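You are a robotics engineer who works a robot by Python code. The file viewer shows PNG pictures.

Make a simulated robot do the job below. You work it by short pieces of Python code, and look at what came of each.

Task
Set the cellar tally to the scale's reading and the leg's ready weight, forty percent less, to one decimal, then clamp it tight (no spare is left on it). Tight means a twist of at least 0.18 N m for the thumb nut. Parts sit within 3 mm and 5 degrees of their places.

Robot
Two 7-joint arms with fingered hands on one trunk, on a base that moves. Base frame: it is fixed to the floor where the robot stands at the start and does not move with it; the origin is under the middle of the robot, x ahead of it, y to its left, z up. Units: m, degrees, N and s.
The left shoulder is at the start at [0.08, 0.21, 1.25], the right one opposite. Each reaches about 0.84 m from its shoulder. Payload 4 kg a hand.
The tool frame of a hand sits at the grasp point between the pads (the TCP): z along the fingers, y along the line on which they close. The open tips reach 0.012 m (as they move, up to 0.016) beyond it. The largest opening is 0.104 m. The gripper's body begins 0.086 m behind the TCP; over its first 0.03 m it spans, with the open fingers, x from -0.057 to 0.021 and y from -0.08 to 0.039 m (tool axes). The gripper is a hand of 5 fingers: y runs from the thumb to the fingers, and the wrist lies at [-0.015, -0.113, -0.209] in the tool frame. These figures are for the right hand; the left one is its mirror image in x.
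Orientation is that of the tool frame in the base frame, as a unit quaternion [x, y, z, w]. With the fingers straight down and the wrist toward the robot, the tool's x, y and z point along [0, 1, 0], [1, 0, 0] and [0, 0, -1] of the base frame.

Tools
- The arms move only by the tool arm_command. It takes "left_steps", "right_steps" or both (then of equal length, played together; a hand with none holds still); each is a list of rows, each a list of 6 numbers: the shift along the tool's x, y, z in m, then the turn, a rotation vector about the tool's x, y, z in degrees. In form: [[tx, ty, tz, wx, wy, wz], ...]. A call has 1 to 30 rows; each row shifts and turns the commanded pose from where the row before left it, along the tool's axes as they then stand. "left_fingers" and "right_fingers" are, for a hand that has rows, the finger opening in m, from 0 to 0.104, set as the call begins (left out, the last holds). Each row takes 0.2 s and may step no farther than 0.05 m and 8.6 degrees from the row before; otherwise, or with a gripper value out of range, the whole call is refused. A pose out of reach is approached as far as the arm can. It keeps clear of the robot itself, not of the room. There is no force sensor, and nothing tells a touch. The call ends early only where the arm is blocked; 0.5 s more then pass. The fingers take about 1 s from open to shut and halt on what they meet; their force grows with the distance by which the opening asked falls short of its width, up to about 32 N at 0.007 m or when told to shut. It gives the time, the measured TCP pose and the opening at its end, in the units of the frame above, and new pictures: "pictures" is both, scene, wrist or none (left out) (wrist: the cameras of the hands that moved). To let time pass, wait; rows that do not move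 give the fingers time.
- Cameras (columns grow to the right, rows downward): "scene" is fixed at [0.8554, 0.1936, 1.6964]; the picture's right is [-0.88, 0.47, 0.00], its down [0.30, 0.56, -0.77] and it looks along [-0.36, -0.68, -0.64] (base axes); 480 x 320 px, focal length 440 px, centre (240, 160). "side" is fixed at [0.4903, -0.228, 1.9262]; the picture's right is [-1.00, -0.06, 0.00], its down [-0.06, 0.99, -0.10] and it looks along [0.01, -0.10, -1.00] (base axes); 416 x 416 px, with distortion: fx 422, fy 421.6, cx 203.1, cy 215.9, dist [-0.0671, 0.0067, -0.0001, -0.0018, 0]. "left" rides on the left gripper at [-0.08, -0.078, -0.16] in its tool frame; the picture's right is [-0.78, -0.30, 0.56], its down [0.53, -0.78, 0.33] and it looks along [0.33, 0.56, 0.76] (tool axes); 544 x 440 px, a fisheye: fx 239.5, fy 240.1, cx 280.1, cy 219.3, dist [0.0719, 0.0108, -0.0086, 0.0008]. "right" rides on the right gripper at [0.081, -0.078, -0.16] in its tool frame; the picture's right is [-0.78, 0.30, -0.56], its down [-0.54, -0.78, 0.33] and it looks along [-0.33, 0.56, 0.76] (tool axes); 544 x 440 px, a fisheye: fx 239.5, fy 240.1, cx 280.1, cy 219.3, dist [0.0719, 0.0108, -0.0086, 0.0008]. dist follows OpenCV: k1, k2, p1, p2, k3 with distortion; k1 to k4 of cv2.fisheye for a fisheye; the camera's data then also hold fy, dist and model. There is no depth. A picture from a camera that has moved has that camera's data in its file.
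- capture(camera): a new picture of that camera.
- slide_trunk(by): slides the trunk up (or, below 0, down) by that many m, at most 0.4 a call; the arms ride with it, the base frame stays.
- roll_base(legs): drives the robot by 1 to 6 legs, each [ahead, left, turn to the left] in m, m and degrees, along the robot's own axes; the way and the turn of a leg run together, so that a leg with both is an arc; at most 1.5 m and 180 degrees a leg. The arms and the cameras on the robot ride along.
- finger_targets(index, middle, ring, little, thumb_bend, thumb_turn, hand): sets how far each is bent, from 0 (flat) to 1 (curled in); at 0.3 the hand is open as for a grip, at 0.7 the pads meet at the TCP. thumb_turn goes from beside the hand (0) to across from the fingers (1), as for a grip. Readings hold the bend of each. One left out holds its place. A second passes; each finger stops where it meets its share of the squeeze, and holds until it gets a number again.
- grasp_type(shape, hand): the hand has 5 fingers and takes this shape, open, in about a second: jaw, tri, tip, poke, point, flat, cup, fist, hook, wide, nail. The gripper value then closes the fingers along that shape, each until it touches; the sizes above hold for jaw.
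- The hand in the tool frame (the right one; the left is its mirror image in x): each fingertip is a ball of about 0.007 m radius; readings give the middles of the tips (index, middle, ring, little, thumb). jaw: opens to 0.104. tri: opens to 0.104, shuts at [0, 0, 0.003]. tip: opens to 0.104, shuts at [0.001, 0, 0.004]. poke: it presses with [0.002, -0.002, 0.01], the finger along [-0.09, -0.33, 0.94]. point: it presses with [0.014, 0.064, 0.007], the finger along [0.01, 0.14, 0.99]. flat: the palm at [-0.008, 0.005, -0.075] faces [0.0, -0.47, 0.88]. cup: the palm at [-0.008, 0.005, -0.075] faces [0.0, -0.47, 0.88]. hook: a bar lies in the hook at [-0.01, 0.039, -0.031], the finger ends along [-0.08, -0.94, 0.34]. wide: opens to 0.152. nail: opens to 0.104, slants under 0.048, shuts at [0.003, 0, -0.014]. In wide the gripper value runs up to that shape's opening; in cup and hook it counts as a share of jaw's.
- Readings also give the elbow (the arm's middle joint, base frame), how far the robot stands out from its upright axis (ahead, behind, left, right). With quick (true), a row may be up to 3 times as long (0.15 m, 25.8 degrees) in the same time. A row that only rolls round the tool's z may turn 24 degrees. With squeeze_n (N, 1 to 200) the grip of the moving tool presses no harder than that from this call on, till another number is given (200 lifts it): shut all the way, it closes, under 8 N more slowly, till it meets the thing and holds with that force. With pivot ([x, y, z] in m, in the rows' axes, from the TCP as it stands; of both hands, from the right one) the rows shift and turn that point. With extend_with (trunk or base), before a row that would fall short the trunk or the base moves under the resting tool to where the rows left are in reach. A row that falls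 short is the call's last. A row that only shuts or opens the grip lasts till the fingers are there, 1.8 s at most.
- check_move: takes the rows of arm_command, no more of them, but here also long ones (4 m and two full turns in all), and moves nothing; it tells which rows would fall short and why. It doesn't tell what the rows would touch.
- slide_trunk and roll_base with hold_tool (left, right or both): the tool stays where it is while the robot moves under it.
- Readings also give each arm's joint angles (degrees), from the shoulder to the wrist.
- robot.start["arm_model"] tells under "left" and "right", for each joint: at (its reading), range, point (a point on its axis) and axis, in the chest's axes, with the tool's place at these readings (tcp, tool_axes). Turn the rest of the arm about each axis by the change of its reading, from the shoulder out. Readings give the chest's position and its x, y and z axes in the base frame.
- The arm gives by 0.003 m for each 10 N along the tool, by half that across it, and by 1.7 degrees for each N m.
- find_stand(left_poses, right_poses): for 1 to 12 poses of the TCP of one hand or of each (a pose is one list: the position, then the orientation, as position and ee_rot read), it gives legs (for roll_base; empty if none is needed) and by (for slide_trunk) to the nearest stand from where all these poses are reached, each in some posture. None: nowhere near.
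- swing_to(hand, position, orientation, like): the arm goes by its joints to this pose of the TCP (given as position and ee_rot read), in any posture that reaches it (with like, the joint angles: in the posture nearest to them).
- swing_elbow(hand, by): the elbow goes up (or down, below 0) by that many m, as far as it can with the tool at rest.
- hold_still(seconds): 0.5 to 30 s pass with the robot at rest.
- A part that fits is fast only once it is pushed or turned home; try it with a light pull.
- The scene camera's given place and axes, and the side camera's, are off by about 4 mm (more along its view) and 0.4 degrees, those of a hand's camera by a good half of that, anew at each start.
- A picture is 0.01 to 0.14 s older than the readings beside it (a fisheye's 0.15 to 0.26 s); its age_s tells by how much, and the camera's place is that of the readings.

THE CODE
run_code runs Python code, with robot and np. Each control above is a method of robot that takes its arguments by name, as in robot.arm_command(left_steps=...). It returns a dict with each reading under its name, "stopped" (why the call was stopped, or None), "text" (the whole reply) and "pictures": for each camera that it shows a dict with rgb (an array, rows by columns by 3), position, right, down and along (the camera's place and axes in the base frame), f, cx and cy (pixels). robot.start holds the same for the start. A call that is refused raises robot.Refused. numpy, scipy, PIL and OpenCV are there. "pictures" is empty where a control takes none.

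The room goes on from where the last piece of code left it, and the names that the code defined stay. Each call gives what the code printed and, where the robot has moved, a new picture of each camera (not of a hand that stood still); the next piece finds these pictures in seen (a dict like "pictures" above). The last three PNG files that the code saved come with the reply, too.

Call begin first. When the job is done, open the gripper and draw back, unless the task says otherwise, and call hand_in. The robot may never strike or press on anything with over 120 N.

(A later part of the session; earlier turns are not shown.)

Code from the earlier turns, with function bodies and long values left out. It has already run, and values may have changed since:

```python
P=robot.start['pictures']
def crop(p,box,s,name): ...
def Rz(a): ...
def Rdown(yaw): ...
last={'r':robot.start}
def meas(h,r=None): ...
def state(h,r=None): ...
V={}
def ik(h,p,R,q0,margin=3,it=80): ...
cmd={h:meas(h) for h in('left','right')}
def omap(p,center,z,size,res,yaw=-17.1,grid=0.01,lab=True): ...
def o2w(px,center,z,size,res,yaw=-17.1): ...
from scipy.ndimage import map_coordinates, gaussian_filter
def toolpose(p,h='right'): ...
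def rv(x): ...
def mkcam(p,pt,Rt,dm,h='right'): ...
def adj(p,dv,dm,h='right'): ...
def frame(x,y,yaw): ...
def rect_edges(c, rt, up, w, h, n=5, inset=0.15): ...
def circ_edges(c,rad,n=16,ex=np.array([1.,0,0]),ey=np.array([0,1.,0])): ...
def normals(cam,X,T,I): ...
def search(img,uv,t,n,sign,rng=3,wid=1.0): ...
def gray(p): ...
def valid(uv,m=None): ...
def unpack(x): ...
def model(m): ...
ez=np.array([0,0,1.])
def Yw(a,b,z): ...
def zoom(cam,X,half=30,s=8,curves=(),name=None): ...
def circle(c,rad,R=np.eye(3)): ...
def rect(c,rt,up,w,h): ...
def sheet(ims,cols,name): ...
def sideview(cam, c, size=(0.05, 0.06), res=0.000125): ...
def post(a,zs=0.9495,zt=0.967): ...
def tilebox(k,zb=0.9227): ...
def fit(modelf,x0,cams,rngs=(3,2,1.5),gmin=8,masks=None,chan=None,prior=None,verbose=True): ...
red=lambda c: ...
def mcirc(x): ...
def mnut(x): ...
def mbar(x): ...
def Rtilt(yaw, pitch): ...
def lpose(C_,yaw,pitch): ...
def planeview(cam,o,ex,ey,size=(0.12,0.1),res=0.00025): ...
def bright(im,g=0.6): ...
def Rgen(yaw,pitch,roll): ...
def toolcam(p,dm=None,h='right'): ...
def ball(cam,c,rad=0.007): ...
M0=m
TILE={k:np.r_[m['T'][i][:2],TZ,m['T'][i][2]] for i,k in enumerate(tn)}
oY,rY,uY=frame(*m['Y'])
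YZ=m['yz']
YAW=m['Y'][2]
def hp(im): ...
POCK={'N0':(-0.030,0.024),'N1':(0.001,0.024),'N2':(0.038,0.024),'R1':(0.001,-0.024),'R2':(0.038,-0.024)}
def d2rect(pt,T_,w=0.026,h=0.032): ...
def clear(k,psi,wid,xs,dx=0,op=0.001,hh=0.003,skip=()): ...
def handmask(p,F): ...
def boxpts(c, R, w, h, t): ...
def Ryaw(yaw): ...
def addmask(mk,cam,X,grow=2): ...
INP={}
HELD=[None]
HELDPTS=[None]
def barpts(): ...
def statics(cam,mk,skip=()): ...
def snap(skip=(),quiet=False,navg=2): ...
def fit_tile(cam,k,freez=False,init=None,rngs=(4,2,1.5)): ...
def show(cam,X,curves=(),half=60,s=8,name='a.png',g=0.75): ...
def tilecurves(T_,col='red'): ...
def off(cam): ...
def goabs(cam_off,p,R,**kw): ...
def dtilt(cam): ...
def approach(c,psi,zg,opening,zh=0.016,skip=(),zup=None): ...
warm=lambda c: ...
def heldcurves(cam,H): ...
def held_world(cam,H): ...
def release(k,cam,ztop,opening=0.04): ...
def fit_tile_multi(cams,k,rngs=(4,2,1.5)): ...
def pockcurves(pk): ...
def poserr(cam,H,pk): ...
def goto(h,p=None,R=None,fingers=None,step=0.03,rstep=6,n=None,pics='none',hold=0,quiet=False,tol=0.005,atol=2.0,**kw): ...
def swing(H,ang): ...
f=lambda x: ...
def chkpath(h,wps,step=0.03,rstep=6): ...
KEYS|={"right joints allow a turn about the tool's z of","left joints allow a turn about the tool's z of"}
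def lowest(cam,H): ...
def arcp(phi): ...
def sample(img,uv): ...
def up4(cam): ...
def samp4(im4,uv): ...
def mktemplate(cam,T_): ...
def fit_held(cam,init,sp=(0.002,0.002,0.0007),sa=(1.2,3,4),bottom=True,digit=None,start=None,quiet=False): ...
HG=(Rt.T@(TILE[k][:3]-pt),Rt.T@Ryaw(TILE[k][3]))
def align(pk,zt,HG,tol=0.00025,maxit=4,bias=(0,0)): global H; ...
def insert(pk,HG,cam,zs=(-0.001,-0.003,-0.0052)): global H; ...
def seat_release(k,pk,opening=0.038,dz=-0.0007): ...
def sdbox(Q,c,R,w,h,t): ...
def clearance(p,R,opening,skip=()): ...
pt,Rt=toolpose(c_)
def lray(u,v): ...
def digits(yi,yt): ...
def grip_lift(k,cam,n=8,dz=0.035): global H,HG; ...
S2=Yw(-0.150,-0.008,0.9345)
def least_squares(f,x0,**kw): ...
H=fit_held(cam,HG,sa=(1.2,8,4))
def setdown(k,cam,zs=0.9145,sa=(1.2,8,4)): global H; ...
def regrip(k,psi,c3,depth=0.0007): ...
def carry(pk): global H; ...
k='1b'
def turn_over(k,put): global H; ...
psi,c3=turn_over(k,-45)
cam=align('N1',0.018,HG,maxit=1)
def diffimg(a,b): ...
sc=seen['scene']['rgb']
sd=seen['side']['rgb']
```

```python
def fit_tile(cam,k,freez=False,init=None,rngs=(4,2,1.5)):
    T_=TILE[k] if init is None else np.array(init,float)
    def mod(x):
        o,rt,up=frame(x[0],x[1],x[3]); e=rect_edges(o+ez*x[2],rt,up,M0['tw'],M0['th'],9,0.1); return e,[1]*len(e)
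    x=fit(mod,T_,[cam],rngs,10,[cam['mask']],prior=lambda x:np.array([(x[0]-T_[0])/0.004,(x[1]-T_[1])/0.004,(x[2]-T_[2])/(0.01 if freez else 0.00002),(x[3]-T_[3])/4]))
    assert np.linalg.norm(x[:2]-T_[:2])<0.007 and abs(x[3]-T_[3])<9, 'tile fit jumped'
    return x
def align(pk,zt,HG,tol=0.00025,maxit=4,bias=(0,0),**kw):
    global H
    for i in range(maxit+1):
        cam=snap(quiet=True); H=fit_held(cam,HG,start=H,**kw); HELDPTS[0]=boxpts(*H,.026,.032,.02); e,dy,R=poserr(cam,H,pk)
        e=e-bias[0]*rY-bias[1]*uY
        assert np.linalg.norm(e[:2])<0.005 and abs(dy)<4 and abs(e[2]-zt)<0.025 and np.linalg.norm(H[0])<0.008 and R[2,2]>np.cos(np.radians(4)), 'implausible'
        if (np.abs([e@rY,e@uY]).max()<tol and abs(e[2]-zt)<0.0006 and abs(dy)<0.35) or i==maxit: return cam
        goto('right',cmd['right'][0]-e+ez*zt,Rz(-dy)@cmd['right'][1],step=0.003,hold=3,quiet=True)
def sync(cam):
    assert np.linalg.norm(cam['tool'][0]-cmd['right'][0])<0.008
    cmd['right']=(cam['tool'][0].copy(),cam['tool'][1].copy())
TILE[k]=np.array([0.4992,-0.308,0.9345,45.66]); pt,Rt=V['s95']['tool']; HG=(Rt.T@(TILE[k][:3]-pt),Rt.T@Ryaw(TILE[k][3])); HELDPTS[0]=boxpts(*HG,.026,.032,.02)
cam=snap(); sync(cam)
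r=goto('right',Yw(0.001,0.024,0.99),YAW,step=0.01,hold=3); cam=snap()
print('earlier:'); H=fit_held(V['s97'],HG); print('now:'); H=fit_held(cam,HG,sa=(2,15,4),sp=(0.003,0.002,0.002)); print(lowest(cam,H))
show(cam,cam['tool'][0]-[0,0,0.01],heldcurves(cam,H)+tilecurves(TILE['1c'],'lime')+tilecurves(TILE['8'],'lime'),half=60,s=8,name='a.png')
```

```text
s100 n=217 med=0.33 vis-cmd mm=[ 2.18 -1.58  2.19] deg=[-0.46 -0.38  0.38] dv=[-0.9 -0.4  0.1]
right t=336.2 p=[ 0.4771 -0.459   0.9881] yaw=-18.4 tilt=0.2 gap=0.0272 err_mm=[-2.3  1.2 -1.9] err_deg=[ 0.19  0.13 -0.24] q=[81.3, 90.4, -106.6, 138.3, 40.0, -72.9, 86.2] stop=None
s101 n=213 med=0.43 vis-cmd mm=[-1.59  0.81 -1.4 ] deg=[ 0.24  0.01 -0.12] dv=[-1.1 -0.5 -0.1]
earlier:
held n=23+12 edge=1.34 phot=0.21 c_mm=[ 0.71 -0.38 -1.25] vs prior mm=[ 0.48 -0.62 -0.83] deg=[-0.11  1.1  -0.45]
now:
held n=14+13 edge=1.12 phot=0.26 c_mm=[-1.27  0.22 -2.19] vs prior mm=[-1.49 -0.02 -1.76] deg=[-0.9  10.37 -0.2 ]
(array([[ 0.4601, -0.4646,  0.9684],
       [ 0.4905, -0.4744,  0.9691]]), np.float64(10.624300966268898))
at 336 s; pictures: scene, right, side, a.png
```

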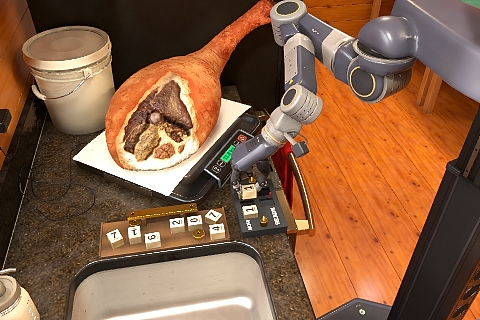

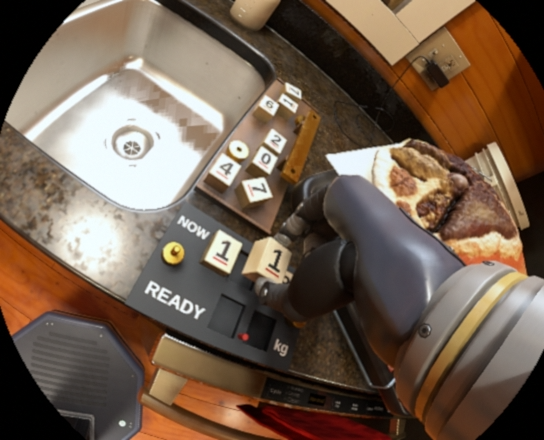

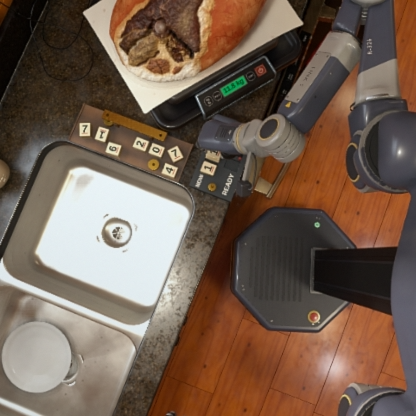

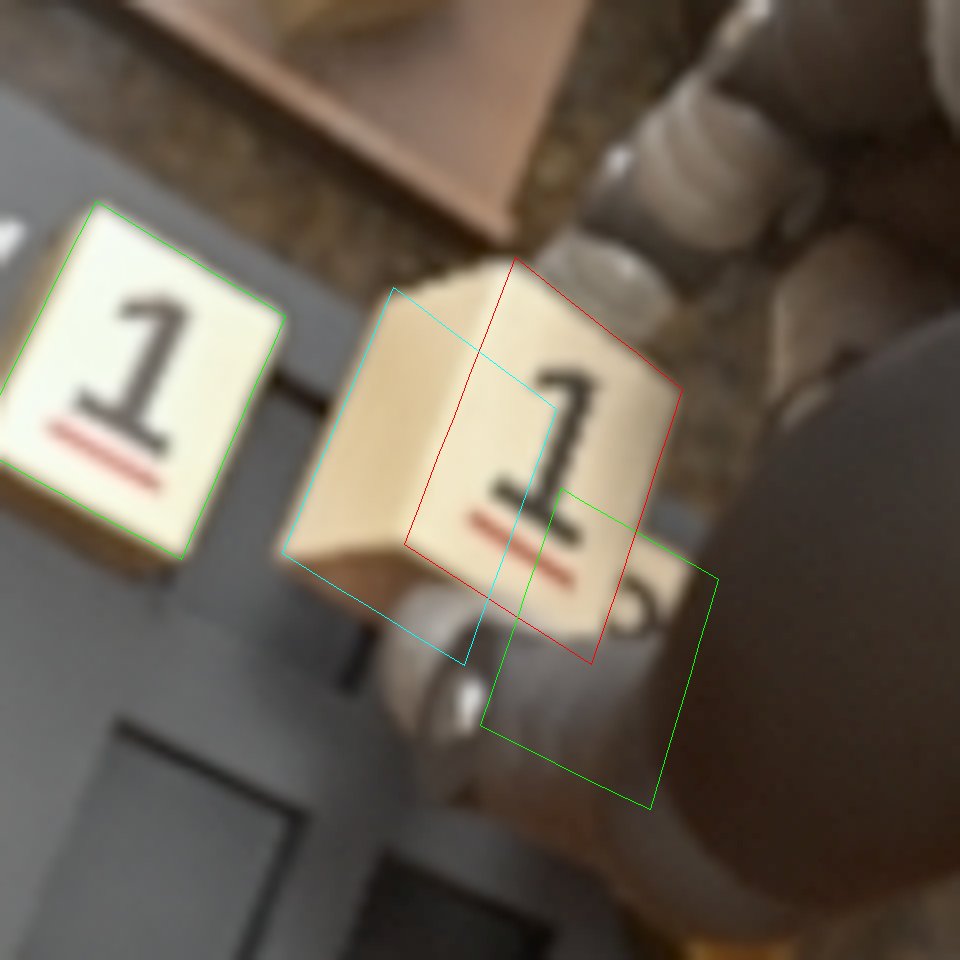

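```python
HG=H
r=goto('right',Yw(0.001,0.024,1.0),YAW,step=0.01,quiet=True)
r=goto('right',[*S2[:2],1.0],YAW,step=0.015,hold=1)
r=goto('right',[*S2[:2],0.947],YAW,step=0.012,hold=3)
cam=snap(); H=fit_held(cam,HG,start=H); print(lowest(cam,H))
c1=setdown(k,cam); psi=TILE[k][3]
r=goto('right',[*TILE[k][:2],0.965],psi,hold=3); c3=snap(skip=(k,))
show(c3,TILE[k][:3],tilecurves(TILE[k]),half=40,s=6,name='b.png')
```

```text
right t=339.6 p=[ 0.4976 -0.3073  0.9996] yaw=-18.4 tilt=0.2 gap=0.028 err_mm=[ 1.6 -0.6 -0.4] err_deg=[ 0.19  0.13 -0.24] q=[33.3, 84.5, -97.4, 129.7, 47.1, -103.0, 112.0] stop=None
right t=341.2 p=[ 0.497  -0.3068  0.9456] yaw=-18.3 tilt=0.2 gap=0.0272 err_mm=[ 1.  -0.1 -1.4] err_deg=[ 0.19  0.13 -0.15] q=[33.6, 79.0, -110.5, 126.6, 35.4, -96.9, 115.9] stop=None
s102 n=30 med=0.46 vis-cmd mm=[-0.14 -0.2   0.11] deg=[ 0.02 -0.04 -0.22] dv=[-0.5  0.3  0.6]
held n=21+13 edge=1.31 phot=0.27 c_mm=[-0.82 -0.56 -2.38] vs prior mm=[ 0.44 -0.78 -0.18] deg=[-0.29 -0.22 -0.12]
(array([[ 0.4776, -0.3116,  0.9271],
       [ 0.5081, -0.3215,  0.928 ]]), np.float64(10.271863317466886))
s103 n=30 med=0.85 vis-cmd mm=[-0.24  1.41  0.16] deg=[ 0.31 -0.08 -0.21] dv=[-1.   0.2 -0.6]
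held n=22+0 edge=1.27 phot=0.25 c_mm=[-0.71 -0.43 -1.89] vs prior mm=[ 0.56 -0.65  0.3 ] deg=[-0.03 -8.69 -0.86]
(array([[ 0.4767, -0.3131,  0.9125],
       [ 0.5073, -0.3224,  0.9132]]), np.float64(2.307912953770312))
s104 n=27 med=0.54 vis-cmd mm=[-0.76  0.89 -0.72] deg=[ 0.21 -0.05 -0.16] dv=[-0.5  0.1 -0. ]
n 36 med px 0.09 out 0 [  0.4948  -0.3045   0.9345 -17.5867]
moved [-0.31  1.36  0.   -0.63]
right t=347.7 p=[ 0.4943 -0.304   0.9635] yaw=-17.8 tilt=0.3 gap=0.0376 err_mm=[-0.5  0.5 -1.5] err_deg=[ 0.12  0.23 -0.23] q=[33.1, 79.7, -107.4, 127.6, 37.7, -98.8, 114.7] stop=None
s105 n=28 med=0.39 vis-cmd mm=[-0.68  1.33 -1.83] deg=[ 0.16  0.18 -0.17] dv=[-0.3  0.6 -0.4]
at 348 s; pictures: scene, right, side, b.png
```

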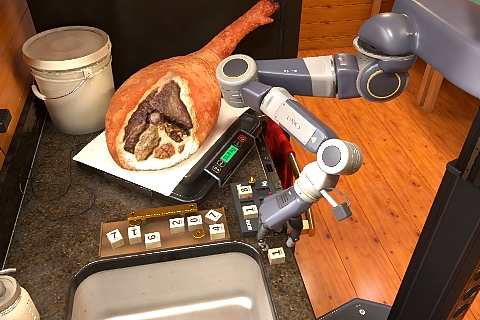

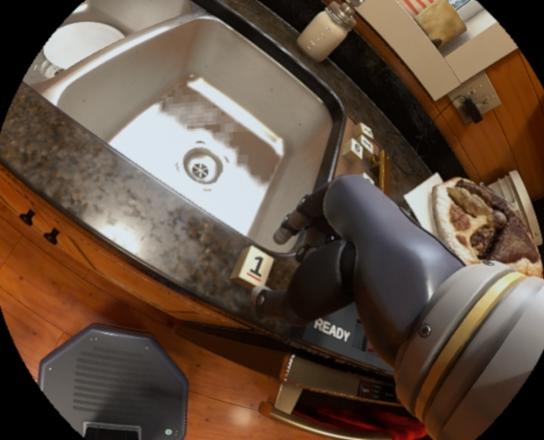

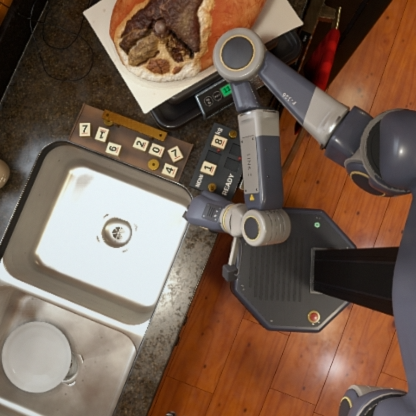

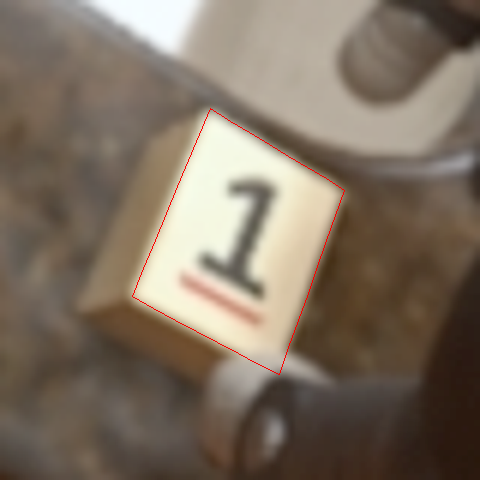

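```python
cam=regrip(k,psi,c3)
assert np.linalg.norm(H[0])<0.004
cam=carry('N1')
cam=align('N1',0.018,HG,maxit=1)
cam=align('N1',0.0018,HG,maxit=3,bottom=False)
show(cam,cam['tool'][0]-[0,0,0.01],heldcurves(cam,H)+pockcurves('N1'),half=60,s=8,name='a.png')
```

```text
n 35 med px 0.036 out 0 [  0.4948  -0.304    0.9345 -17.5485]
s106 n=23 med=0.48 vis-cmd mm=[-0.47  1.56 -0.48] deg=[ 0.15  0.12 -0.31] dv=[-0.9  0.3 -0.2]
s107 n=26 med=0.67 vis-cmd mm=[-1.14  2.05  0.13] deg=[ 0.37  0.12 -0.58] dv=[-0.7  0.7 -0.4]
s108 n=29 med=1.02 vis-cmd mm=[-0.64  1.52 -1.2 ] deg=[ 0.4   0.08 -0.56] dv=[-0.2  0.7 -1. ]
tool [ 0.4947 -0.3041  0.9331] want [ 0.4948 -0.304   0.9338] tilt change [ 0.26 -0.03 -0.25] gap 0.0376
n 34 med px 0.091 out 0 [  0.4946  -0.3045   0.9345 -17.2743]
tile in tool mm [-0.44  0.1  -1.43]
gap 0.0264 [0.0002, 0.0197, 0.0041] [0.0009, -0.0215, 0.0031]
right t=356.7 p=[ 0.4957 -0.3055  0.9966] yaw=-17.8 tilt=0.3 gap=0.0264 err_mm=[0.4 0.1 0.3] err_deg=[ 0.26  0.35 -0.54] q=[33.4, 82.6, -100.6, 129.3, 43.7, -101.7, 112.3] stop=None
s109 n=53 med=0.35 vis-cmd mm=[ 0.41  0.87 -0.3 ] deg=[ 0.22  0.35 -0.47] dv=[-0.2  1.7 -0. ]
held n=21+0 edge=1.62 phot=0.24 c_mm=[-0.82 -0.22 -1.89] vs prior mm=[-0.38 -0.32 -0.46] deg=[-0.36 -0.09  0.51]
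right t=360.0 p=[ 0.4802 -0.4587  0.9979] yaw=-18.2 tilt=0.4 gap=0.0264 err_mm=[ 0.8  1.5 -0.1] err_deg=[ 0.14  0.39 -0.08] q=[80.0, 91.1, -108.5, 137.8, 38.8, -72.0, 88.1] stop=None
right t=361.0 p=[ 0.4787 -0.4592  0.9769] yaw=-18.4 tilt=0.3 gap=0.0264 err_mm=[-0.7  1.  -1.1] err_deg=[ 0.12  0.23 -0.24] q=[80.1, 89.0, -111.7, 137.3, 34.9, -71.8, 88.8] stop=None
s110 n=200 med=0.37 vis-cmd mm=[-1.81  1.98 -0.19] deg=[ 0.11  0.15 -0.17] dv=[-1.7 -0.1 -0.6]
held n=23+10 edge=1.44 phot=0.22 c_mm=[-0.56 -0.38 -2.17] vs prior mm=[-0.12 -0.47 -0.74] deg=[-0.11  1.26  0.22]
bottom centre vs pocket mm: right -1.14 up -2.72 z 23.64; yaw 0.18; lean right 1.1 up 0.0
held n=23+10 edge=1.35 phot=0.22 c_mm=[-0.55 -0.39 -2.19] vs prior mm=[-0.11 -0.49 -0.76] deg=[-0.08  1.97  0.19]
bottom centre vs pocket mm: right -1.36 up -2.70 z 23.59; yaw 0.20; lean right 1.8 up 0.0
held n=25+11 edge=1.40 phot=0.22 c_mm=[-0.73 -0.47 -1.98] vs prior mm=[-0.29 -0.57 -0.55] deg=[ 0.01  0.77 -0.2 ]
bottom centre vs pocket mm: right 1.65 up 0.80 z 17.44; yaw 0.14; lean right 0.5 up 0.1
held n=26+0 edge=1.55 phot=0.22 c_mm=[-0.99 -0.23 -1.47] vs prior mm=[-0.55 -0.33 -0.04] deg=[-0.19  0.51 -0.22]
bottom centre vs pocket mm: right 2.00 up 1.11 z 16.91; yaw 0.15; lean right 0.2 up -0.1
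held n=25+0 edge=1.38 phot=0.24 c_mm=[-1.04 -0.44 -1.55] vs prior mm=[-0.6  -0.54 -0.12] deg=[-0.22  0.24 -0.81]
bottom centre vs pocket mm: right 0.19 up -0.04 z 2.07; yaw 0.73; lean right -0.0 up -0.1
held n=28+0 edge=1.43 phot=0.24 c_mm=[-0.79 -0.18 -1.49] vs prior mm=[-0.35 -0.28 -0.06] deg=[-0.33  1.21  0.24]
bottom centre vs pocket mm: right -0.65 up 1.04 z 1.38; yaw -1.22; lean right 0.9 up -0.1
held n=28+0 edge=1.48 phot=0.26 c_mm=[-0.67 -0.08 -1.66] vs prior mm=[-0.22 -0.18 -0.23] deg=[-0.29  0.98  0.57]
bottom centre vs pocket mm: right -0.15 up -0.71 z 2.61; yaw -0.15; lean right 0.7 up 0.1
at 366 s; pictures: scene, right, side, a.png
```

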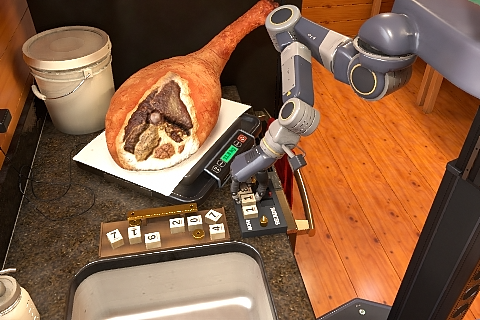

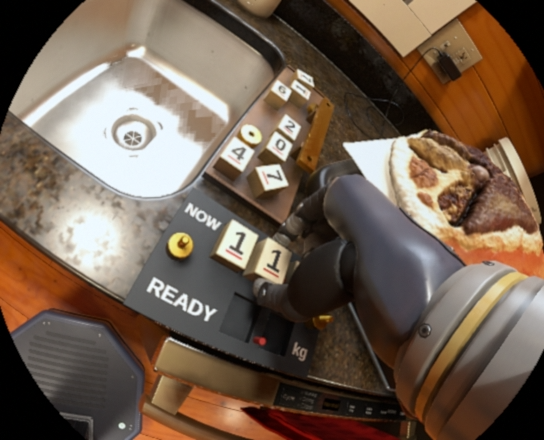

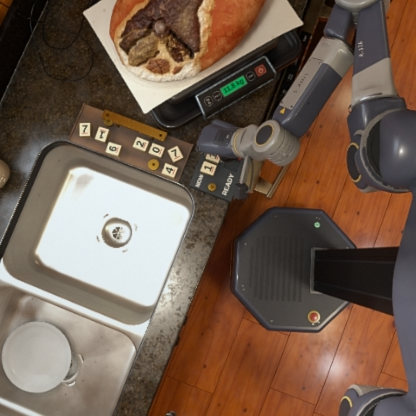

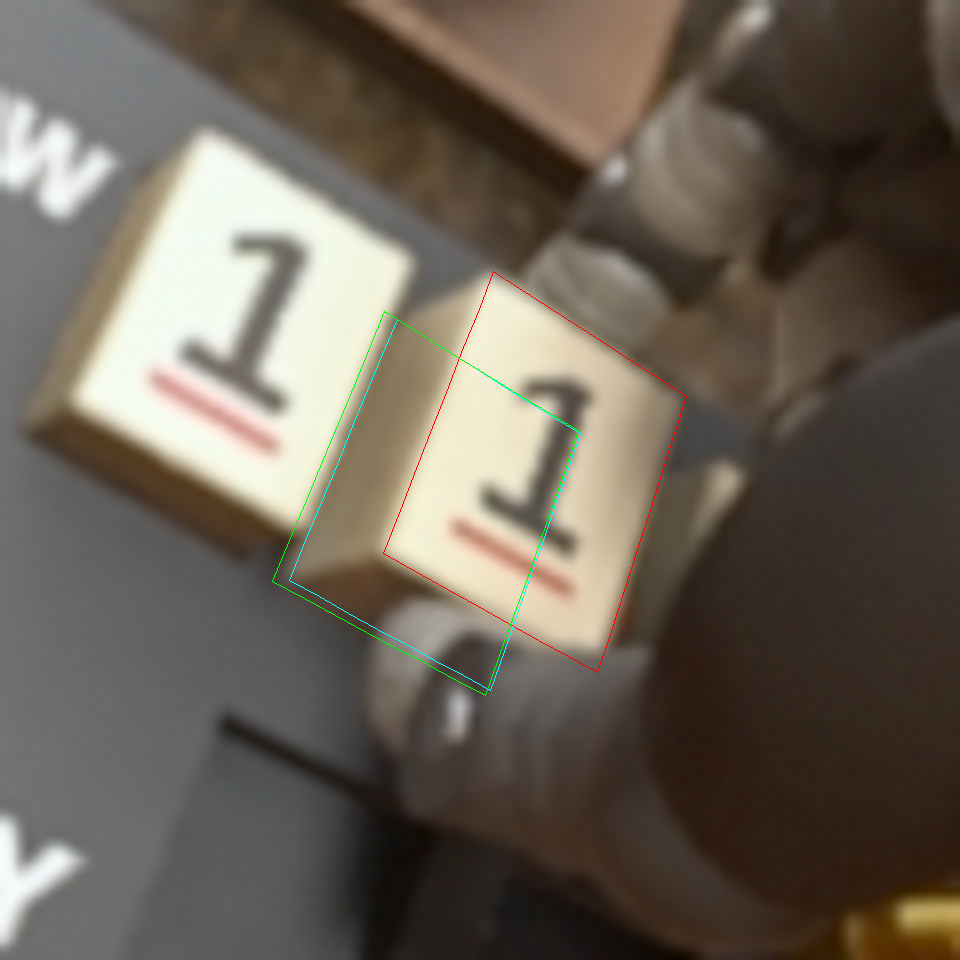

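```python
def insert(pk,HG,cam,zs=(-0.002,-0.005),gain=0.5):
    global H
    t0=dtilt(cam); e,dy,R=poserr(cam,H,pk); assert np.linalg.norm(e)<0.006
    pz=cmd['right'][0]-e*[gain,gain,1]
    for z in zs:
        goto('right',pz+ez*z,step=0.0015,hold=3,quiet=True)
        cam=snap(quiet=True); H=fit_held(cam,HG,start=H,bottom=False,sp=(0.001,0.001,0.0012),sa=(2,5,3)); e,dy,R=poserr(cam,H,pk); print('   want z',z*1e3,'dtilt',np.round(dtilt(cam)-t0,2),'hand z',round(cam['tool'][0][2],4))
        if e[2]>z+0.0018: print('blocked'); break
    return cam
cam=insert('N1',HG,cam)
e,dy,R=poserr(cam,H,'N1')
if e[2]<-0.0038: seat_release(k,'N1',dz=-0.0003)
else: show(cam,cam['tool'][0]-[0,0,0.01],heldcurves(cam,H)+pockcurves('N1'),half=50,s=9,name='a.png')
```

```text
bottom centre vs pocket mm: right -0.15 up -0.71 z 2.61; yaw -0.15; lean right 0.7 up 0.1
held n=27+0 edge=1.46 phot=0.24 c_mm=[-0.66  0.39 -1.52] vs prior mm=[-0.22  0.29 -0.09] deg=[-0.17  0.53  0.14]
bottom centre vs pocket mm: right 0.62 up 0.12 z -3.11; yaw 0.25; lean right 0.3 up 0.2
   want z -2.0 dtilt [ 0.01 -0.03 -0.03] hand z 0.9517
held n=27+0 edge=1.24 phot=0.25 c_mm=[-0.61  0.39 -1.46] vs prior mm=[-0.17  0.29 -0.03] deg=[-0.48  0.39 -0.11]
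bottom centre vs pocket mm: right 0.02 up 0.34 z -4.21; yaw 0.48; lean right 0.1 up -0.3
   want z -5.0 dtilt [-0.1  -0.22 -0.04] hand z 0.9507
bottom centre vs pocket mm: right 0.02 up 0.34 z -4.21; yaw 0.48; lean right 0.1 up -0.3
s119 n=211 med=0.37 vis-cmd mm=[-1.11  0.05  0.07] deg=[ 0.1   0.34 -0.3 ] dv=[-0.8  0.8  0. ]
s120 n=248 med=0.33 vis-cmd mm=[-1.46 -1.07 -0.97] deg=[ 0.09  0.36 -0.33] dv=[-1.2  0.2 -1.1]
n 68 med px 0.008 out 0 [  0.4791  -0.4594   0.951  -18.1704]
1b in N1: right -0.68 up -0.55 top above plate 14.63 yaw -0.02
at 376 s; pictures: scene, right, side, a.png
```

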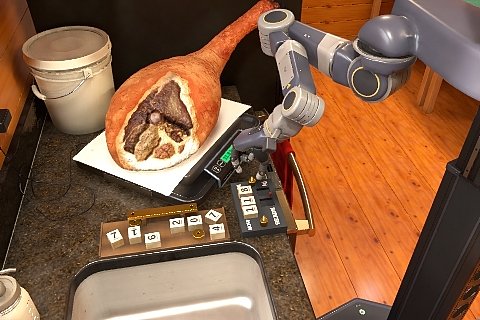

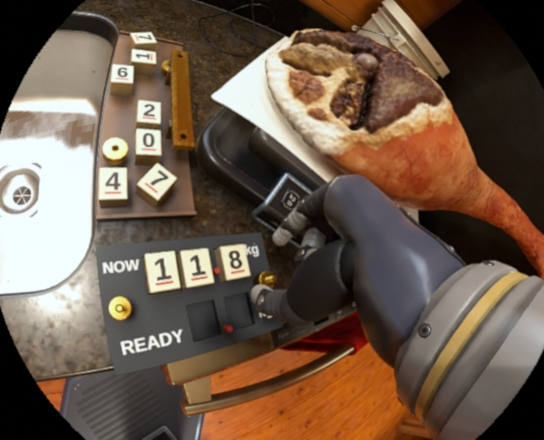

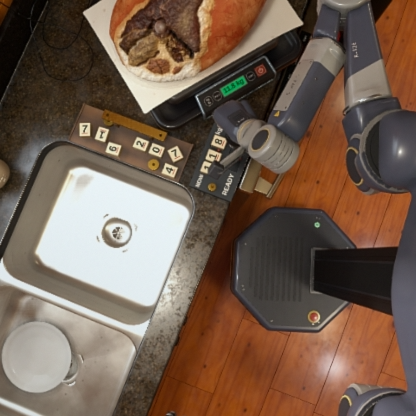

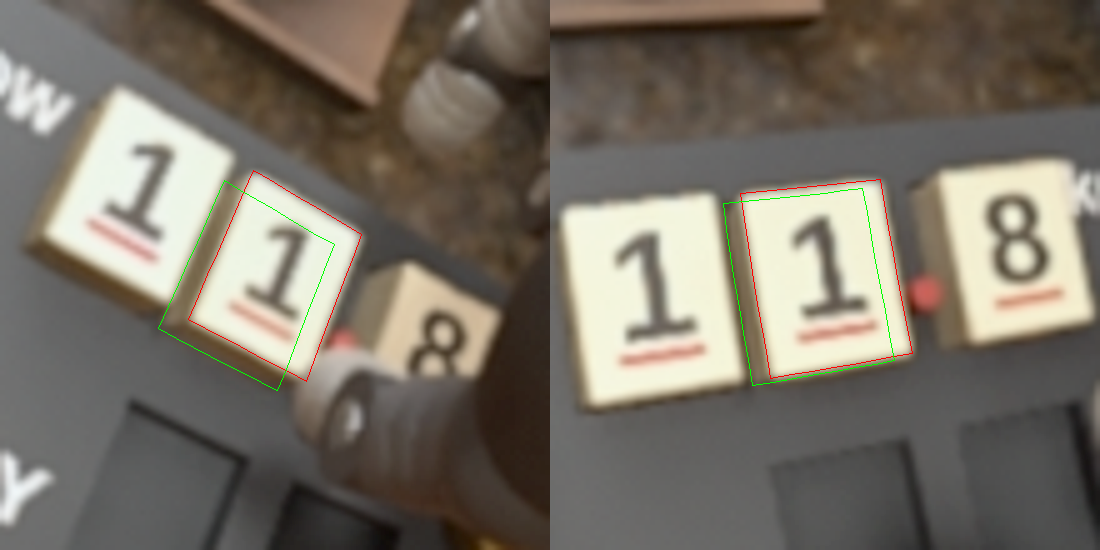

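```python
k='7'; psi=TILE[k][3]; print(clearance(np.r_[TILE[k][:2],0.9425],Rdown(psi),0.036,(k,)))
r=goto('right',[*TILE[k][:2],1.0],psi,fingers=0.043,step=0.02)
cam=approach(TILE[k],psi,0.9425,0.036)
TILE[k]=fit_tile(cam,k,rngs=(2.5,1.5)); pt,Rt=cam['tool']; print('tile in tool mm',np.round(Rt.T@(TILE[k][:3]-pt)*1e3,2))
show(cam,TILE[k][:3],tilecurves(TILE[k])+tilecurves(TILE['4']),name='a.png')
```

```text
[('index', [('bar', 3.2), ('0', 7.8)]), ('thumb', [('4', 2.8), ('1c', 35.3)])]
right t=377.5 p=[ 0.5677 -0.4622  0.9978] yaw=-59.6 tilt=0.6 gap=0.0412 err_mm=[-1.9  0.2 -2.2] err_deg=[ 0.21  0.53 -0.52] q=[50.8, 88.0, -98.2, 112.0, 53.6, -102.5, 119.5] stop=None
s121 n=239 med=0.35 vis-cmd mm=[-1.39 -1.09 -1.51] deg=[ 0.47  0.37 -0.31] dv=[-0.  -0.7  0. ]
s122 n=229 med=0.34 vis-cmd mm=[-1.24 -0.14 -0.83] deg=[ 0.47  0.19 -0.14] dv=[-0.4  0.8  0. ]
s123 n=233 med=0.35 vis-cmd mm=[-1.21 -0.21 -0.88] deg=[ 0.49  0.18 -0.15] dv=[-0.4  0.  -0.3]
tool [ 0.5698 -0.4615  0.9431] want [ 0.5696 -0.4624  0.9425] tilt change [ 0.03 -0.2   0.16] gap 0.0346
n 34 med px 0.086 out 0 [  0.5696  -0.4625   0.9423 -59.0904]
tile in tool mm [-0.68  0.78  0.86]
at 382 s; pictures: scene, right, side, a.png
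```

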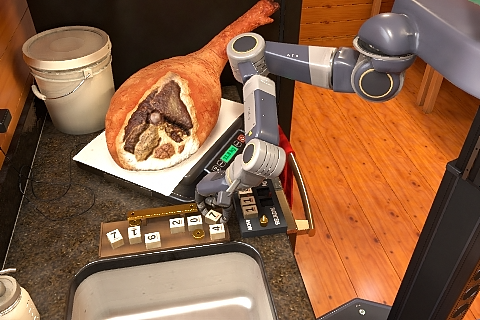

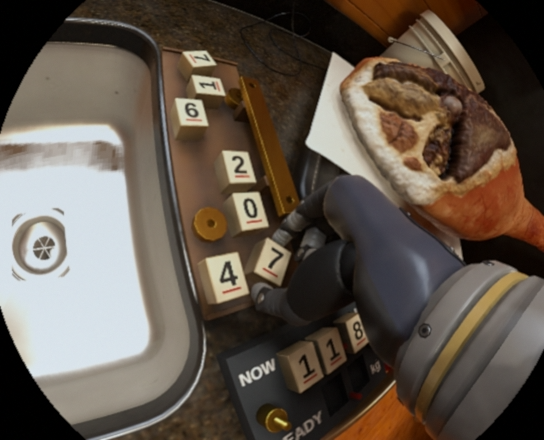

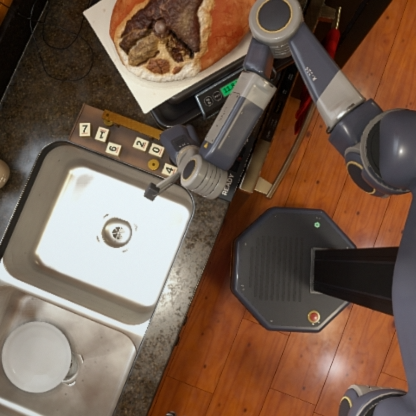

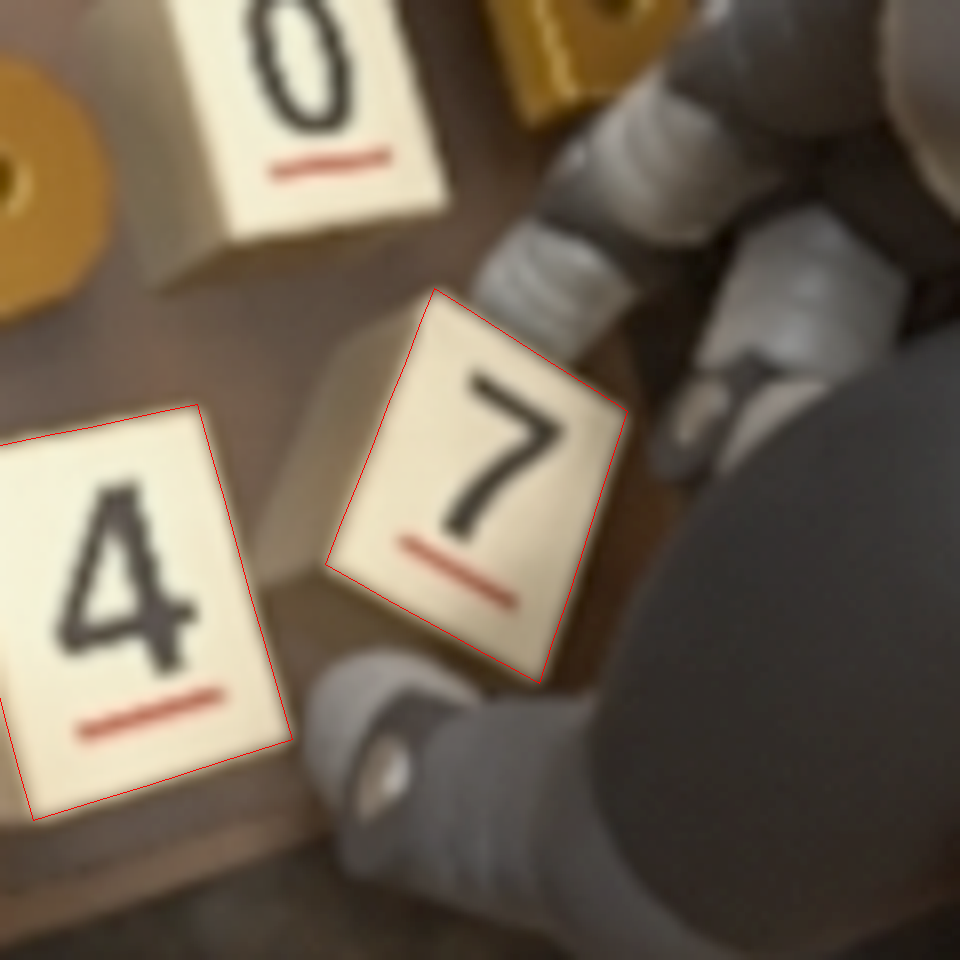

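```python
r=goto('right',cmd['right'][0]+Rdown(psi)@np.array([-0.0003,0.0004,0.0007]),hold=3,quiet=True); cam=snap(); pt,Rt=cam['tool']; print('tile in tool mm',np.round(Rt.T@(TILE[k][:3]-pt)*1e3,2))
cam=grip_lift(k,cam,dz=0.06)
assert np.linalg.norm(H[0])<0.004
def align(pk,zt,HG,tol=0.0004,maxit=4,bias=(0,0),**kw):
    global H
    for i in range(maxit+1):
        cam=snap(quiet=True); H=fit_held(cam,HG,start=H,**kw); HELDPTS[0]=boxpts(*H,.026,.032,.02); e,dy,R=poserr(cam,H,pk)
        e=e-bias[0]*rY-bias[1]*uY-ez*zt
        assert np.linalg.norm(e[:2])<0.005 and abs(dy)<4 and abs(e[2])<0.025 and np.linalg.norm(H[0])<0.008 and R[2,2]>np.cos(np.radians(4)), 'implausible'
        if (np.abs([e@rY,e@uY]).max()<tol and abs(e[2])<0.0009 and abs(dy)<0.6) or i==maxit: return cam
        g=np.where(np.abs(e)>0.002,0.85,0.55); g[2]=1 if abs(e[2])>0.002 else 0.5
        goto('right',cmd['right'][0]-e*g,Rz(-dy*0.6)@cmd['right'][1],step=0.003,hold=3,quiet=True)
cam=carry('R1')
cam=align('R1',0.018,HG,maxit=1)
cam=align('R1',0.0018,HG,maxit=3)
show(cam,cam['tool'][0]-[0,0,0.01],heldcurves(cam,H)+pockcurves('R1'),half=60,s=8,name='a.png')
```

```text
s124 n=237 med=0.34 vis-cmd mm=[-1.57 -0.08 -0.96] deg=[ 0.49  0.17 -0.15] dv=[ 0.3  0.  -0.7]
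tile in tool mm [-0.12  0.68  0.08]
gap 0.0274 [-0.0008, 0.0192, 0.0037] [-0.0003, -0.0229, 0.0034]
right t=387.3 p=[ 0.5707 -0.4626  1.0026] yaw=-59.0 tilt=0.3 gap=0.0274 err_mm=[-0.3 -0.8 -0.7] err_deg=[ 0.22  0.42 -0.24] q=[50.4, 88.9, -98.3, 112.3, 53.8, -102.2, 119.8] stop=None
s125 n=234 med=0.35 vis-cmd mm=[-0.27 -0.57 -1.48] deg=[ 0.39  0.21 -0.14] dv=[-0.1 -0.4 -0.6]
held n=27+0 edge=0.74 phot=0.20 c_mm=[-0.07 -0.9  -0.34] vs prior mm=[ 0.06 -1.57 -0.42] deg=[-0.48  0.45 -0.7 ]
NOTE None ["right hand out of reach, approached as far as the arm can: row 10 (row 10: the arm would meet the robot's body; short by 0.014 m and 0.0 degrees)"]
right t=392.1 p=[ 0.4502 -0.4456  0.9987] yaw=-18.6 tilt=0.3 gap=0.0277 err_mm=[0. 0. 0.] err_deg=[0. 0. 0.] q=[80.8, 92.3, -108.2, 144.3, 38.7, -76.0, 92.2] stop=None
Traceback (most recent call last):
  File "code65", line 14, in <module>
    cam=carry('R1')
  File "code52", line 13, in carry
    goto('right',Yw(a,b,0.998),YAW,step=0.015,hold=1)
    ~~~~^^^^^^^^^^^^^^^^^^^^^^^^^^^^^^^^^^^^^^^^^^^^^
  File "code35", line 13, in goto
    if r['stopped'] or any('short' in l for l in extra): cmd[h]=meas(h); state(h); raise RuntimeError('stopped or short')
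                                                                                   ^^^^^^^^^^^^^^^^^^^^^^^^^^^^^^^^^^^^^^
RuntimeError: stopped or short
at 392 s; pictures: scene, right, side
```

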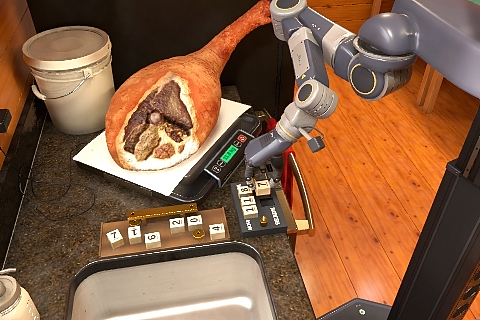

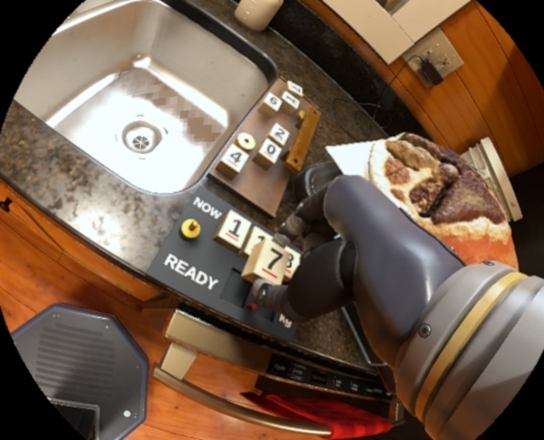

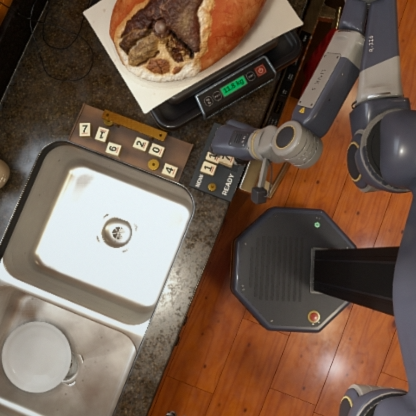

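```python
r=robot.roll_base(legs=[[-0.07,0,0]],hold_tool='right'); last['r']=r; print(r['stopped'],r['robot x, y, heading'],[l for l in r['text'].split('\n') if l.split(':')[0] not in KEYS])
r=robot.hold_still(seconds=0.8); last['r']=r
cmd={h:meas(h) for h in('left','right')}; state('right')
cam=snap(); sync(cam)
cam=carry('R1')
cam=align('R1',0.018,HG,maxit=1)
cam=align('R1',0.0018,HG,maxit=3)
show(cam,cam['tool'][0]-[0,0,0.01],heldcurves(cam,H)+pockcurves('R1'),half=60,s=8,name='a.png')
```

```text
None [0.0509, -0.1857, -0.1] []
right t=395.0 p=[ 0.4509 -0.4472  0.9997] yaw=-18.4 tilt=0.3 gap=0.0277 err_mm=[0. 0. 0.] err_deg=[0. 0. 0.] q=[71.3, 92.1, -103.3, 130.9, 45.2, -74.0, 87.9] stop=None
s126 n=150 med=0.52 vis-cmd mm=[-0.54  0.84  0.16] deg=[ 0.2  -0.12 -0.05] dv=[-1.   0.5  0.2]
right t=396.5 p=[ 0.4338 -0.4455  0.9984] yaw=-18.2 tilt=0.1 gap=0.0277 err_mm=[ 0.  -0.3  0.4] err_deg=[ 0.09  0.07 -0.08] q=[73.4, 91.5, -104.5, 134.4, 42.9, -74.8, 88.9] stop=None
right t=397.6 p=[ 0.4336 -0.4456  0.9782] yaw=-18.2 tilt=0.2 gap=0.0277 err_mm=[-0.2 -0.4  0.2] err_deg=[ 0.03  0.16 -0.08] q=[73.0, 88.3, -109.4, 133.2, 37.1, -74.1, 90.1] stop=None
s127 n=136 med=0.38 vis-cmd mm=[-0.28  0.16 -0.07] deg=[0.05 0.03 0.  ] dv=[-1.  -0.1  0.4]
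held n=26+12 edge=0.82 phot=0.13 c_mm=[ 0.29 -0.83 -1.03] vs prior mm=[ 0.41 -1.51 -1.11] deg=[-0.25  1.81 -0.15]
bottom centre vs pocket mm: right -0.93 up -1.10 z 22.64; yaw 0.01; lean right 1.7 up -0.1
held n=26+12 edge=0.91 phot=0.13 c_mm=[ 0.18 -0.73 -0.8 ] vs prior mm=[ 0.31 -1.4  -0.88] deg=[-0.3   1.45 -0.09]
bottom centre vs pocket mm: right -0.67 up -0.95 z 22.37; yaw -0.05; lean right 1.3 up -0.2
held n=26+12 edge=0.92 phot=0.14 c_mm=[ 0.27 -0.81 -0.97] vs prior mm=[ 0.39 -1.48 -1.05] deg=[-0.19  1.67 -0.17]
bottom centre vs pocket mm: right -0.84 up -0.33 z 18.39; yaw 0.09; lean right 1.5 up -0.1
held n=26+12 edge=0.85 phot=0.13 c_mm=[ 0.22 -0.77 -0.89] vs prior mm=[ 0.35 -1.44 -0.97] deg=[-0.27  1.74 -0.1 ]
bottom centre vs pocket mm: right -0.81 up -0.26 z 18.27; yaw 0.00; lean right 1.6 up -0.2
held n=26+12 edge=0.51 phot=0.14 c_mm=[ 0.17 -0.71 -0.78] vs prior mm=[ 0.29 -1.39 -0.86] deg=[-0.35  1.24 -0.07]
bottom centre vs pocket mm: right -0.57 up 0.14 z 1.47; yaw -0.08; lean right 1.0 up -0.2
held n=26+12 edge=0.50 phot=0.14 c_mm=[ 0.17 -0.71 -0.77] vs prior mm=[ 0.29 -1.38 -0.85] deg=[-0.37  1.33 -0.05]
bottom centre vs pocket mm: right -0.08 up 0.09 z 1.84; yaw -0.06; lean right 1.1 up -0.2
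at 402 s; pictures: scene, right, left, side, a.png
```

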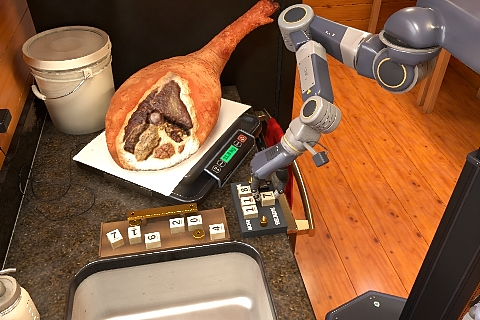

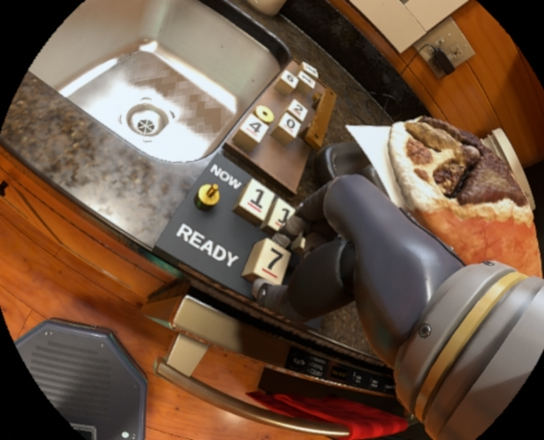

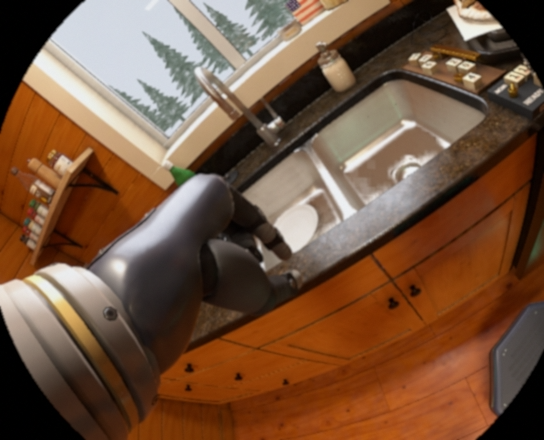

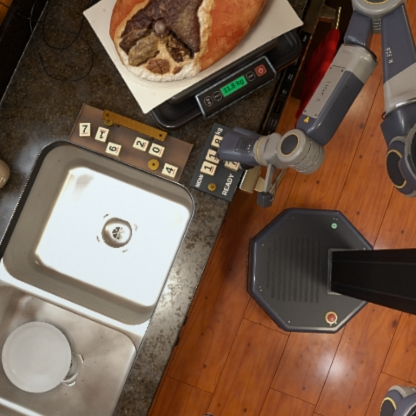

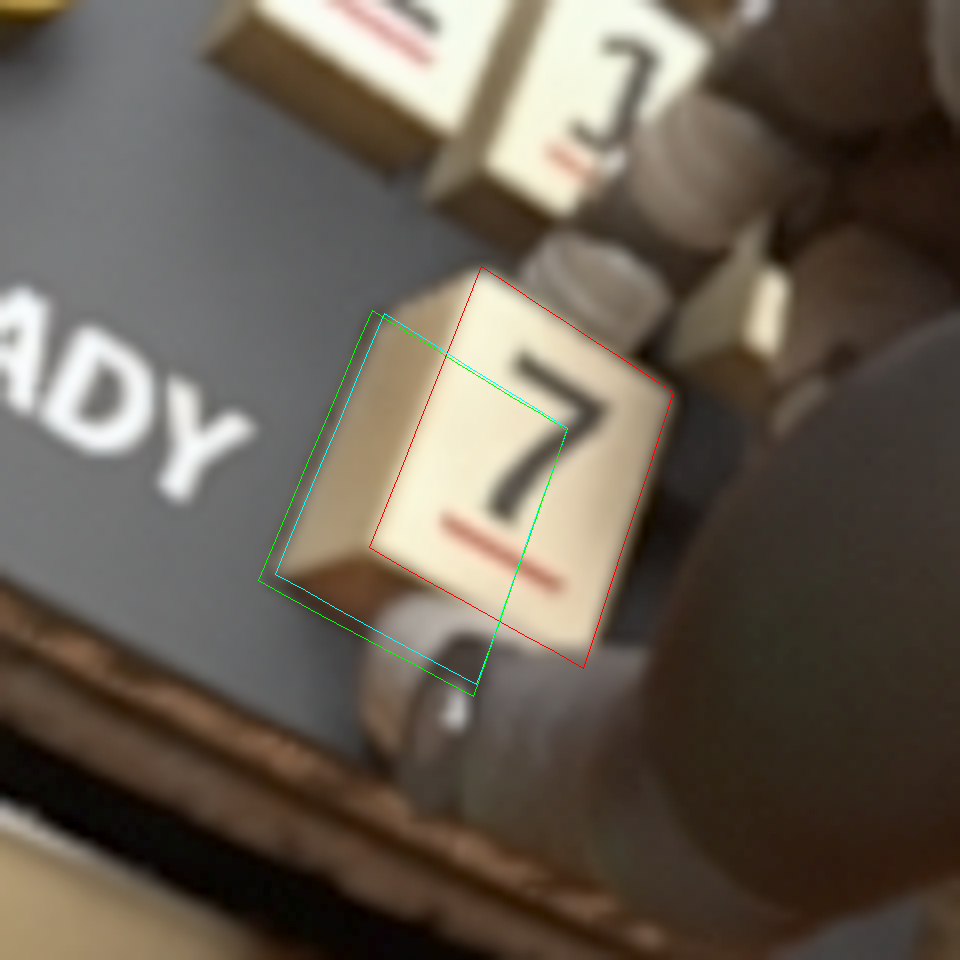

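```python
def seat_release2(k,pk):
    a,b=POCK[pk]; TILE[k]=np.r_[Yw(a,b,0)[:2],0.951,YAW]; INP[pk]=k
    r=goto('right',fingers=0.0335,hold=4,quiet=True); HELD[0]=None; HELDPTS[0]=None; print(r['right_finger_gap'],r['right_fingertips'][0],r['right_fingertips'][4])
    goto('right',cmd['right'][0]+[0,0,0.009],step=0.002,quiet=True)
    goto('right',cmd['right'][0]+[0,0,0.036],step=0.008,hold=3,quiet=True); c1=snap(skip=(k,))
    goto('right',Yw(a+0.045,b-0.005,1.0),-55,step=0.015,hold=3,quiet=True); c2=snap(skip=(k,))
    T_=fit_tile_multi([c1,c2],k,(3,2,1.5)); TILE[k]=T_; e=T_[:3]-Yw(a,b,YZ)
    print(f"{k} in {pk}: right {e@rY*1e3:.2f} up {e@uY*1e3:.2f} top above plate {e[2]*1e3:.2f} yaw {T_[3]-YAW:.2f}")
    cv=sum([tilecurves(TILE[j]) for j in INP.values()],[])
    sheet([show(c,Yw(0.005,0,0.95),cv+pockcurves(pk),half=70,s=4,name=None) for c in(c1,c2)],2,'a.png')
cam=insert('R1',HG,cam,zs=(-0.0015,-0.0033))
e,dy,R=poserr(cam,H,'R1')
if e[2]<-0.0022: seat_release2(k,'R1')
else: show(cam,cam['tool'][0]-[0,0,0.01],heldcurves(cam,H)+pockcurves('R1'),half=50,s=9,name='a.png')
```

```text
bottom centre vs pocket mm: right -0.08 up 0.09 z 1.84; yaw -0.06; lean right 1.1 up -0.2
held n=28+0 edge=0.68 phot=0.14 c_mm=[-0.29 -0.27  0.04] vs prior mm=[-0.17 -0.94 -0.04] deg=[-0.62  0.56 -0.44]
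bottom centre vs pocket mm: right 0.56 up 0.12 z -1.84; yaw 0.31; lean right 0.4 up -0.5
   want z -1.5 dtilt [ 0.03 -0.01 -0.01] hand z 0.9545
held n=28+0 edge=0.72 phot=0.14 c_mm=[-0.29 -0.27  0.04] vs prior mm=[-0.17 -0.95 -0.04] deg=[-0.61  0.46 -0.45]
bottom centre vs pocket mm: right 0.48 up 0.29 z -3.68; yaw 0.35; lean right 0.3 up -0.5
   want z -3.3 dtilt [-0.02 -0.03  0.02] hand z 0.9527
bottom centre vs pocket mm: right 0.48 up 0.29 z -3.68; yaw 0.35; lean right 0.3 up -0.5
0.0315 [0.0002, 0.0226, 0.0039] [0.0015, -0.0258, 0.0025]
s135 n=144 med=0.66 vis-cmd mm=[ 0.46 -0.46  1.15] deg=[ 0.06 -0.04 -0.03] dv=[-1.5 -0.8 -0. ]
s136 n=213 med=0.36 vis-cmd mm=[-0.   -0.77  0.61] deg=[ 0.04 -0.31  0.26] dv=[-1.9  0.7 -0.3]
n 67 med px 0.1 out 0 [  0.4332  -0.4452   0.9508 -18.1663]
7 in R1: right 0.12 up -0.57 top above plate 14.49 yaw -0.01
at 411 s; pictures: scene, right, side, a.png
```

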